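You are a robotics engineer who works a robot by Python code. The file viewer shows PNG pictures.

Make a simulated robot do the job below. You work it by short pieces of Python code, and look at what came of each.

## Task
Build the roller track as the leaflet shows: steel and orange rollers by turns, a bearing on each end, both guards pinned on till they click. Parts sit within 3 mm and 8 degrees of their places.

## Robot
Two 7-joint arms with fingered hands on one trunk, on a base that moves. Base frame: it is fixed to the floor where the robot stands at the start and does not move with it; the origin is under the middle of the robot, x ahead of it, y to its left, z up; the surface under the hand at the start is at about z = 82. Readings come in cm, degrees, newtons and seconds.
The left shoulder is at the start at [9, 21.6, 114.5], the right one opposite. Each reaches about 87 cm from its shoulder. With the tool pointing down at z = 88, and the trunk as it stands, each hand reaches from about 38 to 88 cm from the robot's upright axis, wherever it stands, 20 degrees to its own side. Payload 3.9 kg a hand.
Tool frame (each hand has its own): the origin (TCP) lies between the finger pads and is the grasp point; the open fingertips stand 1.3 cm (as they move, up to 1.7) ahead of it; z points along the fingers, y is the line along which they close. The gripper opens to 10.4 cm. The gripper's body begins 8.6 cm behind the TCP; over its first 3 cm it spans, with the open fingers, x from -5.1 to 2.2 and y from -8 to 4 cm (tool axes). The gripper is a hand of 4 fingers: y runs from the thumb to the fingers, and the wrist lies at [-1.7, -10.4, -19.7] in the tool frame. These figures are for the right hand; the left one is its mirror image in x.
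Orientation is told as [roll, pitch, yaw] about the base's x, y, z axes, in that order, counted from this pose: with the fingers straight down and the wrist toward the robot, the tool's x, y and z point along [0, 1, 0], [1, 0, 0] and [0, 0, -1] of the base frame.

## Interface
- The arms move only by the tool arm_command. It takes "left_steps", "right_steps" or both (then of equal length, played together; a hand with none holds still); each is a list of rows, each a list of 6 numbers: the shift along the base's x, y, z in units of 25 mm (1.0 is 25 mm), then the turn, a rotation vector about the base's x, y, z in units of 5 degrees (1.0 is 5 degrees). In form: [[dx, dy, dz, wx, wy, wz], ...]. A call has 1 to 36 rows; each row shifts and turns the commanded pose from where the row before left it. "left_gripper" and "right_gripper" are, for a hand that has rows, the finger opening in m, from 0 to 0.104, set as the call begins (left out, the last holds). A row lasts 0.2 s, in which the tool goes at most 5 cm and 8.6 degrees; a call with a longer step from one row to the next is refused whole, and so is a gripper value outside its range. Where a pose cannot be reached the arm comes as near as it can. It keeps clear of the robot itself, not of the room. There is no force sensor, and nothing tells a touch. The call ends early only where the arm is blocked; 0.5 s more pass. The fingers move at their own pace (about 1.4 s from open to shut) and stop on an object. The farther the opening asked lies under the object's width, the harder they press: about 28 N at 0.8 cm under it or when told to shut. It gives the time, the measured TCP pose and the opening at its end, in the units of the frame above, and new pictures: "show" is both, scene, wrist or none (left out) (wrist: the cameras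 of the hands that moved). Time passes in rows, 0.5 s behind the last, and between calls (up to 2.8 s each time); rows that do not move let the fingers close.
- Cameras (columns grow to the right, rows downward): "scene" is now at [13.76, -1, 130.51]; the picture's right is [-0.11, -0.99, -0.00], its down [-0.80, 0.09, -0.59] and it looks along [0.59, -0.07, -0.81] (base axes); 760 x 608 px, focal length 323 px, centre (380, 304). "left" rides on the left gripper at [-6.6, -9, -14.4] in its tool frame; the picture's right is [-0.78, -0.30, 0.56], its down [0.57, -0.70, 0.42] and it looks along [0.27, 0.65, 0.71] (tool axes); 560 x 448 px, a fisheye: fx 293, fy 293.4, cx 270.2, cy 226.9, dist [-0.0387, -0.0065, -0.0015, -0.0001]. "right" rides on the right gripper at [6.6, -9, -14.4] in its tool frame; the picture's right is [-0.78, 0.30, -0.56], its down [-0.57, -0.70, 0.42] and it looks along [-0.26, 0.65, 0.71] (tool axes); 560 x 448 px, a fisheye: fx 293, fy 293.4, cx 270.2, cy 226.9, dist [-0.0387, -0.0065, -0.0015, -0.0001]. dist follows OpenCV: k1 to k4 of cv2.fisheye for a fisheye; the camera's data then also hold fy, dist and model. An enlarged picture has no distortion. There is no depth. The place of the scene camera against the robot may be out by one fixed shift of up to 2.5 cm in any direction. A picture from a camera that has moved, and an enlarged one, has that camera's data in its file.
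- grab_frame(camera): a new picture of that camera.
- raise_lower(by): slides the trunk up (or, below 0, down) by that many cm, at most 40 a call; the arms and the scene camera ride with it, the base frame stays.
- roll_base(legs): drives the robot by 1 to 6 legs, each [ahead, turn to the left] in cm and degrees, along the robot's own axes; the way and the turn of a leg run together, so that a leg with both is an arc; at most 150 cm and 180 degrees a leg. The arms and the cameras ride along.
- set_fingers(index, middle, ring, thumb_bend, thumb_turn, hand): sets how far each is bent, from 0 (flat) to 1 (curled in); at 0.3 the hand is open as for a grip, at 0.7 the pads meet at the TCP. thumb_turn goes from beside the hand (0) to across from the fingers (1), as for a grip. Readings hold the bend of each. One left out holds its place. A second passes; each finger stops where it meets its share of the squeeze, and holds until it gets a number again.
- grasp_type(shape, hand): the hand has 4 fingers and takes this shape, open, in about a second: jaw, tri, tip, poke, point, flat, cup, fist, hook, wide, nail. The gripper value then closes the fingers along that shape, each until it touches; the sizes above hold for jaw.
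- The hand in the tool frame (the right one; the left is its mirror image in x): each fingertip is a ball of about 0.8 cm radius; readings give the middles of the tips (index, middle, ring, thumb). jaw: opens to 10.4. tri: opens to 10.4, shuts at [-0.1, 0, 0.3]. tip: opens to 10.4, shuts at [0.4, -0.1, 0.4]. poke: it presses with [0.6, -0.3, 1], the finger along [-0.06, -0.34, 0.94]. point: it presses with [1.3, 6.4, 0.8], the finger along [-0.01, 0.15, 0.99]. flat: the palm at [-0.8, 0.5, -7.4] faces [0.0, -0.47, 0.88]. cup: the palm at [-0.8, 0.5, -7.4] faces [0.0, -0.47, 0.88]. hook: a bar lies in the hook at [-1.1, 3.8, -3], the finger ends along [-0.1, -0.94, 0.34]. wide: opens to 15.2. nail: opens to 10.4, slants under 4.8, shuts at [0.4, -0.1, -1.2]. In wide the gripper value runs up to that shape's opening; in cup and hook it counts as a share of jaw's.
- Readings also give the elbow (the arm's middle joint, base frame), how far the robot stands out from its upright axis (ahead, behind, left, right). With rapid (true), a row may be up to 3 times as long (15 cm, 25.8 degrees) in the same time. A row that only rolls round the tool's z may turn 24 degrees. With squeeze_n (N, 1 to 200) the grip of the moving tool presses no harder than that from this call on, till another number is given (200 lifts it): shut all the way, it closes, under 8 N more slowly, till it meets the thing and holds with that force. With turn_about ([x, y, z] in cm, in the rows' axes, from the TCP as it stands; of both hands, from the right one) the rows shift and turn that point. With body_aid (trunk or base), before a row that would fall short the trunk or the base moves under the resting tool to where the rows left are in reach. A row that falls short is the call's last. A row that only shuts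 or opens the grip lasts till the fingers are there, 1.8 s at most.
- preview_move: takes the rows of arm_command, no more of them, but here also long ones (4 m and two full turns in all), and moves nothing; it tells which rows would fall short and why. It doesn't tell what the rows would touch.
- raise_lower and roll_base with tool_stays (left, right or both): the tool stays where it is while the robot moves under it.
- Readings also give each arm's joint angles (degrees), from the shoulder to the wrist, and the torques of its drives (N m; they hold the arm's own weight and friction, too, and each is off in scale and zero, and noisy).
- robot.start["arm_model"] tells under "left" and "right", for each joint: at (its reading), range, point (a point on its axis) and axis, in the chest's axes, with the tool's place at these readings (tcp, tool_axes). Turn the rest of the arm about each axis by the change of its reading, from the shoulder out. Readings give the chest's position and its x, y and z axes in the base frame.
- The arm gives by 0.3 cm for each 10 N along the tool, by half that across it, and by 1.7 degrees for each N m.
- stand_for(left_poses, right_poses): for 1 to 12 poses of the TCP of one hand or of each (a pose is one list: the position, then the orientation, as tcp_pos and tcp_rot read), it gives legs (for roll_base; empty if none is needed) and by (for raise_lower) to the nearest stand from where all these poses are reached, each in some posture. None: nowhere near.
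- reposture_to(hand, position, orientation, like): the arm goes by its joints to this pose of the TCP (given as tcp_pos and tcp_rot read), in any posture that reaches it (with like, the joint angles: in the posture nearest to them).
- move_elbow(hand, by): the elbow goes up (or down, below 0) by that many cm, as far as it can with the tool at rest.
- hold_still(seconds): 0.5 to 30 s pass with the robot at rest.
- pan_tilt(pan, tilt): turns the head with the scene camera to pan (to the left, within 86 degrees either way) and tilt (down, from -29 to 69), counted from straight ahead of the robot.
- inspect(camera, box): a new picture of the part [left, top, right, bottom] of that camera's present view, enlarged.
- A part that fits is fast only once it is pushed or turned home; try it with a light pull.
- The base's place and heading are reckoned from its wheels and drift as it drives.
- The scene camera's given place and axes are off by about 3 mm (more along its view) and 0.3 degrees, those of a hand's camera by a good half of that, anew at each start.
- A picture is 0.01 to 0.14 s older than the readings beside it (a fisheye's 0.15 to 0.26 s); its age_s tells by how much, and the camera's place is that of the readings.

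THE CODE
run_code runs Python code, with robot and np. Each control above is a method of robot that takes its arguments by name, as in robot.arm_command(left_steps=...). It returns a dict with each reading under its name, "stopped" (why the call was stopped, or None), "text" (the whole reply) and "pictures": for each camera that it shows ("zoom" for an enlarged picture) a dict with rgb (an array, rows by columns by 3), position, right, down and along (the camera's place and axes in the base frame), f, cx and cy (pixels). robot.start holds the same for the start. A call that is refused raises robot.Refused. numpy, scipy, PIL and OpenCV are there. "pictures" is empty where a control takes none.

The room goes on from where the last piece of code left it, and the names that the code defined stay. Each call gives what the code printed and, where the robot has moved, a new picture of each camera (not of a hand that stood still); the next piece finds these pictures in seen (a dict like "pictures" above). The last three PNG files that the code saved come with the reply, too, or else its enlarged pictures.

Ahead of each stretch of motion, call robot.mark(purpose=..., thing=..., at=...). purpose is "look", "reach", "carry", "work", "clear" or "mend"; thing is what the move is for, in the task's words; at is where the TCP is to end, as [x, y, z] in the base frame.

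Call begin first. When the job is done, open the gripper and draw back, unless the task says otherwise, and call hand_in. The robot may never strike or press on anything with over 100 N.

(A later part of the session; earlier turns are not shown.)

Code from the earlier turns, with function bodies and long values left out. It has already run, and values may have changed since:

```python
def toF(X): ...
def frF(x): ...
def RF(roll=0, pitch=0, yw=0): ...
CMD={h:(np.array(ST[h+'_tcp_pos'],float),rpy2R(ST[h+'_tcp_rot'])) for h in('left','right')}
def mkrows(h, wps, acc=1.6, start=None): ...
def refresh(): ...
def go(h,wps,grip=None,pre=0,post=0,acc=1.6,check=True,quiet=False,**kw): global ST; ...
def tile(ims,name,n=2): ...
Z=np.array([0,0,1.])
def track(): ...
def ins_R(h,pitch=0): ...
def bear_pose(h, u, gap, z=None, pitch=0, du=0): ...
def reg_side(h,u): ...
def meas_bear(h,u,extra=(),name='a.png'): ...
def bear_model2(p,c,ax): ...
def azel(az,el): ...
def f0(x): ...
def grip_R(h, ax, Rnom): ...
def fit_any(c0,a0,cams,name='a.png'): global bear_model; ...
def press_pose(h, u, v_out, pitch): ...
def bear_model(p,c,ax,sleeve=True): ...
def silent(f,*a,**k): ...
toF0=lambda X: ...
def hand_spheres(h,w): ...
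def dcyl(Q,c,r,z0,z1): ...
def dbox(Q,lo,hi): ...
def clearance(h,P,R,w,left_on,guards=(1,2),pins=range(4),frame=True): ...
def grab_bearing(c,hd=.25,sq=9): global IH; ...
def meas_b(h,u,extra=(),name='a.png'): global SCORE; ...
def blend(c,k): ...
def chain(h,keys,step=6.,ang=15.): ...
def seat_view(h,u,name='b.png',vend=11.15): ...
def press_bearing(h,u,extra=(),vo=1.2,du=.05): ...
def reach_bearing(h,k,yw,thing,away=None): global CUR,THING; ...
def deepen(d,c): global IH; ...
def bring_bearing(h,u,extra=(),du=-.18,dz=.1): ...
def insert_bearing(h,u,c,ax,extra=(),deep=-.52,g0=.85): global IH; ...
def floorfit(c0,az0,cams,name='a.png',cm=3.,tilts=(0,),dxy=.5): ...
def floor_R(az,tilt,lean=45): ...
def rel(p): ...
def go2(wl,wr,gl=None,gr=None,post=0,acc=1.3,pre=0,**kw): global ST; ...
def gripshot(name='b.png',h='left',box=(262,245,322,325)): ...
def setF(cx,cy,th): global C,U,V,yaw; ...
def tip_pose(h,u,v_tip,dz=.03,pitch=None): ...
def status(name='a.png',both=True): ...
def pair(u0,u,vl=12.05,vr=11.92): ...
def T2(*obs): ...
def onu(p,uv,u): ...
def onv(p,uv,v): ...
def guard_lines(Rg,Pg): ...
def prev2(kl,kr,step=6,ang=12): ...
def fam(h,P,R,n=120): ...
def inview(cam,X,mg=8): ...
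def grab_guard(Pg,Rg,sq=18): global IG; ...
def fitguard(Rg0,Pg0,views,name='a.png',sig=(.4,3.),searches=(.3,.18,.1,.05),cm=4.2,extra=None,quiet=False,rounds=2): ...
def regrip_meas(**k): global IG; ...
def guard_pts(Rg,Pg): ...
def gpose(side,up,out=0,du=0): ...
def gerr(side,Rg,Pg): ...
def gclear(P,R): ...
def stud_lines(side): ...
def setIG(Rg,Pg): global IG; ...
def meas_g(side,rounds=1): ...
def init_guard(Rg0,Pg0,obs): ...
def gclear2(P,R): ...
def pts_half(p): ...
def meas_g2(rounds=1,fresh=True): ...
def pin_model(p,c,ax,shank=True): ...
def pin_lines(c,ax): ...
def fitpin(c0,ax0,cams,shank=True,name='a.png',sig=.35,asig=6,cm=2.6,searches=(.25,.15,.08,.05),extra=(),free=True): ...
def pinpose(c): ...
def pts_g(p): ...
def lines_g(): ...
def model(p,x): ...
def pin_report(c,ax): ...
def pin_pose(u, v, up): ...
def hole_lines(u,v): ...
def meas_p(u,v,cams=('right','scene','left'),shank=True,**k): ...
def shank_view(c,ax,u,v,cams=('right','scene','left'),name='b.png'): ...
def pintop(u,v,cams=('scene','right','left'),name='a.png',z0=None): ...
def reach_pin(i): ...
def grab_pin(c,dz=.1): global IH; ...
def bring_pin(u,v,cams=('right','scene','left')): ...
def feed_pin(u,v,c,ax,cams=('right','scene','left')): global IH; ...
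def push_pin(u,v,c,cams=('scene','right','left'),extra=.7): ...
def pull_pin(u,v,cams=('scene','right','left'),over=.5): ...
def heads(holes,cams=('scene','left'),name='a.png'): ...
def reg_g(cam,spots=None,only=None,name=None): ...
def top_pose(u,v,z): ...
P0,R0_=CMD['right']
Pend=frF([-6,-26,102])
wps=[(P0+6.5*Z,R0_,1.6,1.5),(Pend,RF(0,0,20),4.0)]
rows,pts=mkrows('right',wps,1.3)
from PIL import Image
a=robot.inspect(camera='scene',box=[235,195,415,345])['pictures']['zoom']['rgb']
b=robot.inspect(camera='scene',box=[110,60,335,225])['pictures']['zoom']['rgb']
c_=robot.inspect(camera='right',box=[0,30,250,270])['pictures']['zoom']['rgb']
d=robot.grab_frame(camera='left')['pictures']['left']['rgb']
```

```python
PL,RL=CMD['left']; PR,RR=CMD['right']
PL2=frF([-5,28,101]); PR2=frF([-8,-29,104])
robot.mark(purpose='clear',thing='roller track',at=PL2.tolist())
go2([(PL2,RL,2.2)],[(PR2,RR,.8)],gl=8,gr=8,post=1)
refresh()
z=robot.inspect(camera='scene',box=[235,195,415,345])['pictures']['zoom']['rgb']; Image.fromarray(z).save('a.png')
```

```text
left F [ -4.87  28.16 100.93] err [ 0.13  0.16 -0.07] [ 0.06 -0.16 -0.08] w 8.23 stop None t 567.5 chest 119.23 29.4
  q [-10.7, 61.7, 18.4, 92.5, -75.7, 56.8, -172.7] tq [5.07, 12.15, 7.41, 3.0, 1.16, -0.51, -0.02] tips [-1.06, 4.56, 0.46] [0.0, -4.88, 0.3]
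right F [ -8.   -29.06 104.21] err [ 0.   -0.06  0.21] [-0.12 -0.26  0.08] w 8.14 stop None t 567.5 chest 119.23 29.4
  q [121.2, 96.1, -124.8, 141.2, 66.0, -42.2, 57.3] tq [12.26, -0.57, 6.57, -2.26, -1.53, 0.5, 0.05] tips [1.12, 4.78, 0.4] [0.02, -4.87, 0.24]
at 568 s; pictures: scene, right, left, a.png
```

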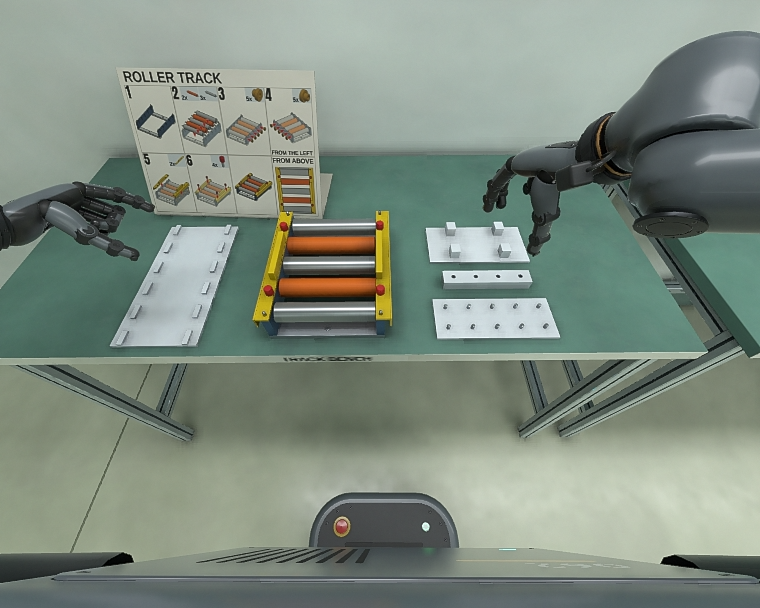

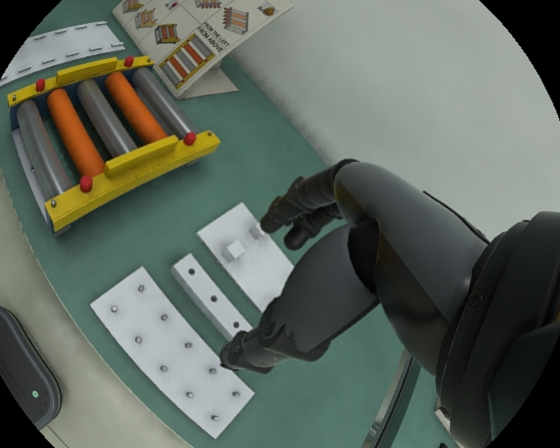

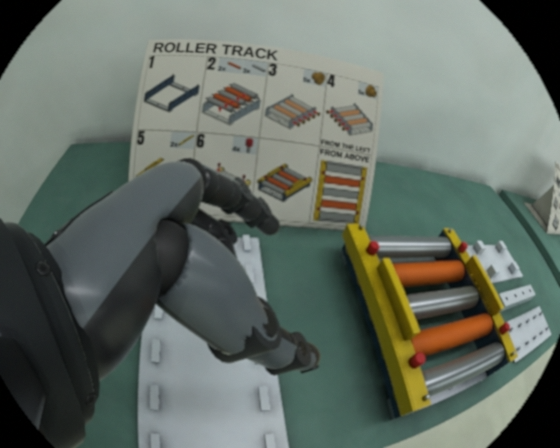

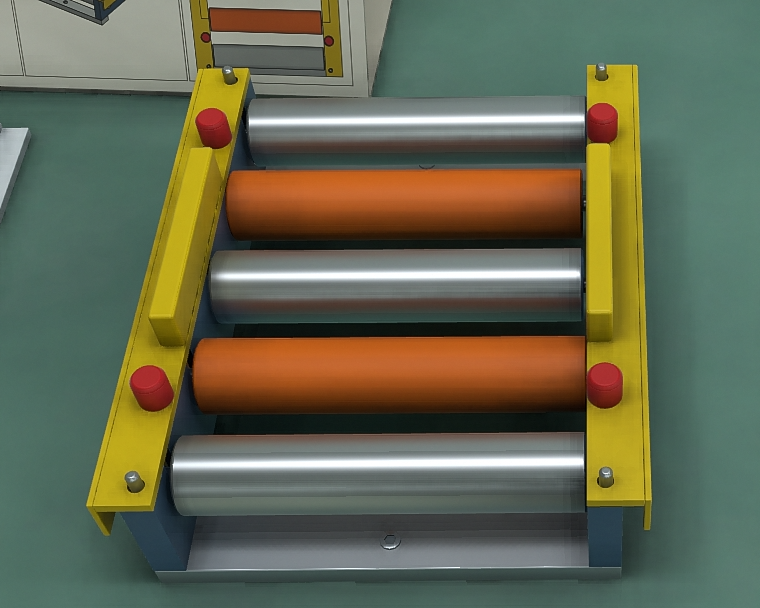

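Request:
hand_in()

```text
Handed in.
```

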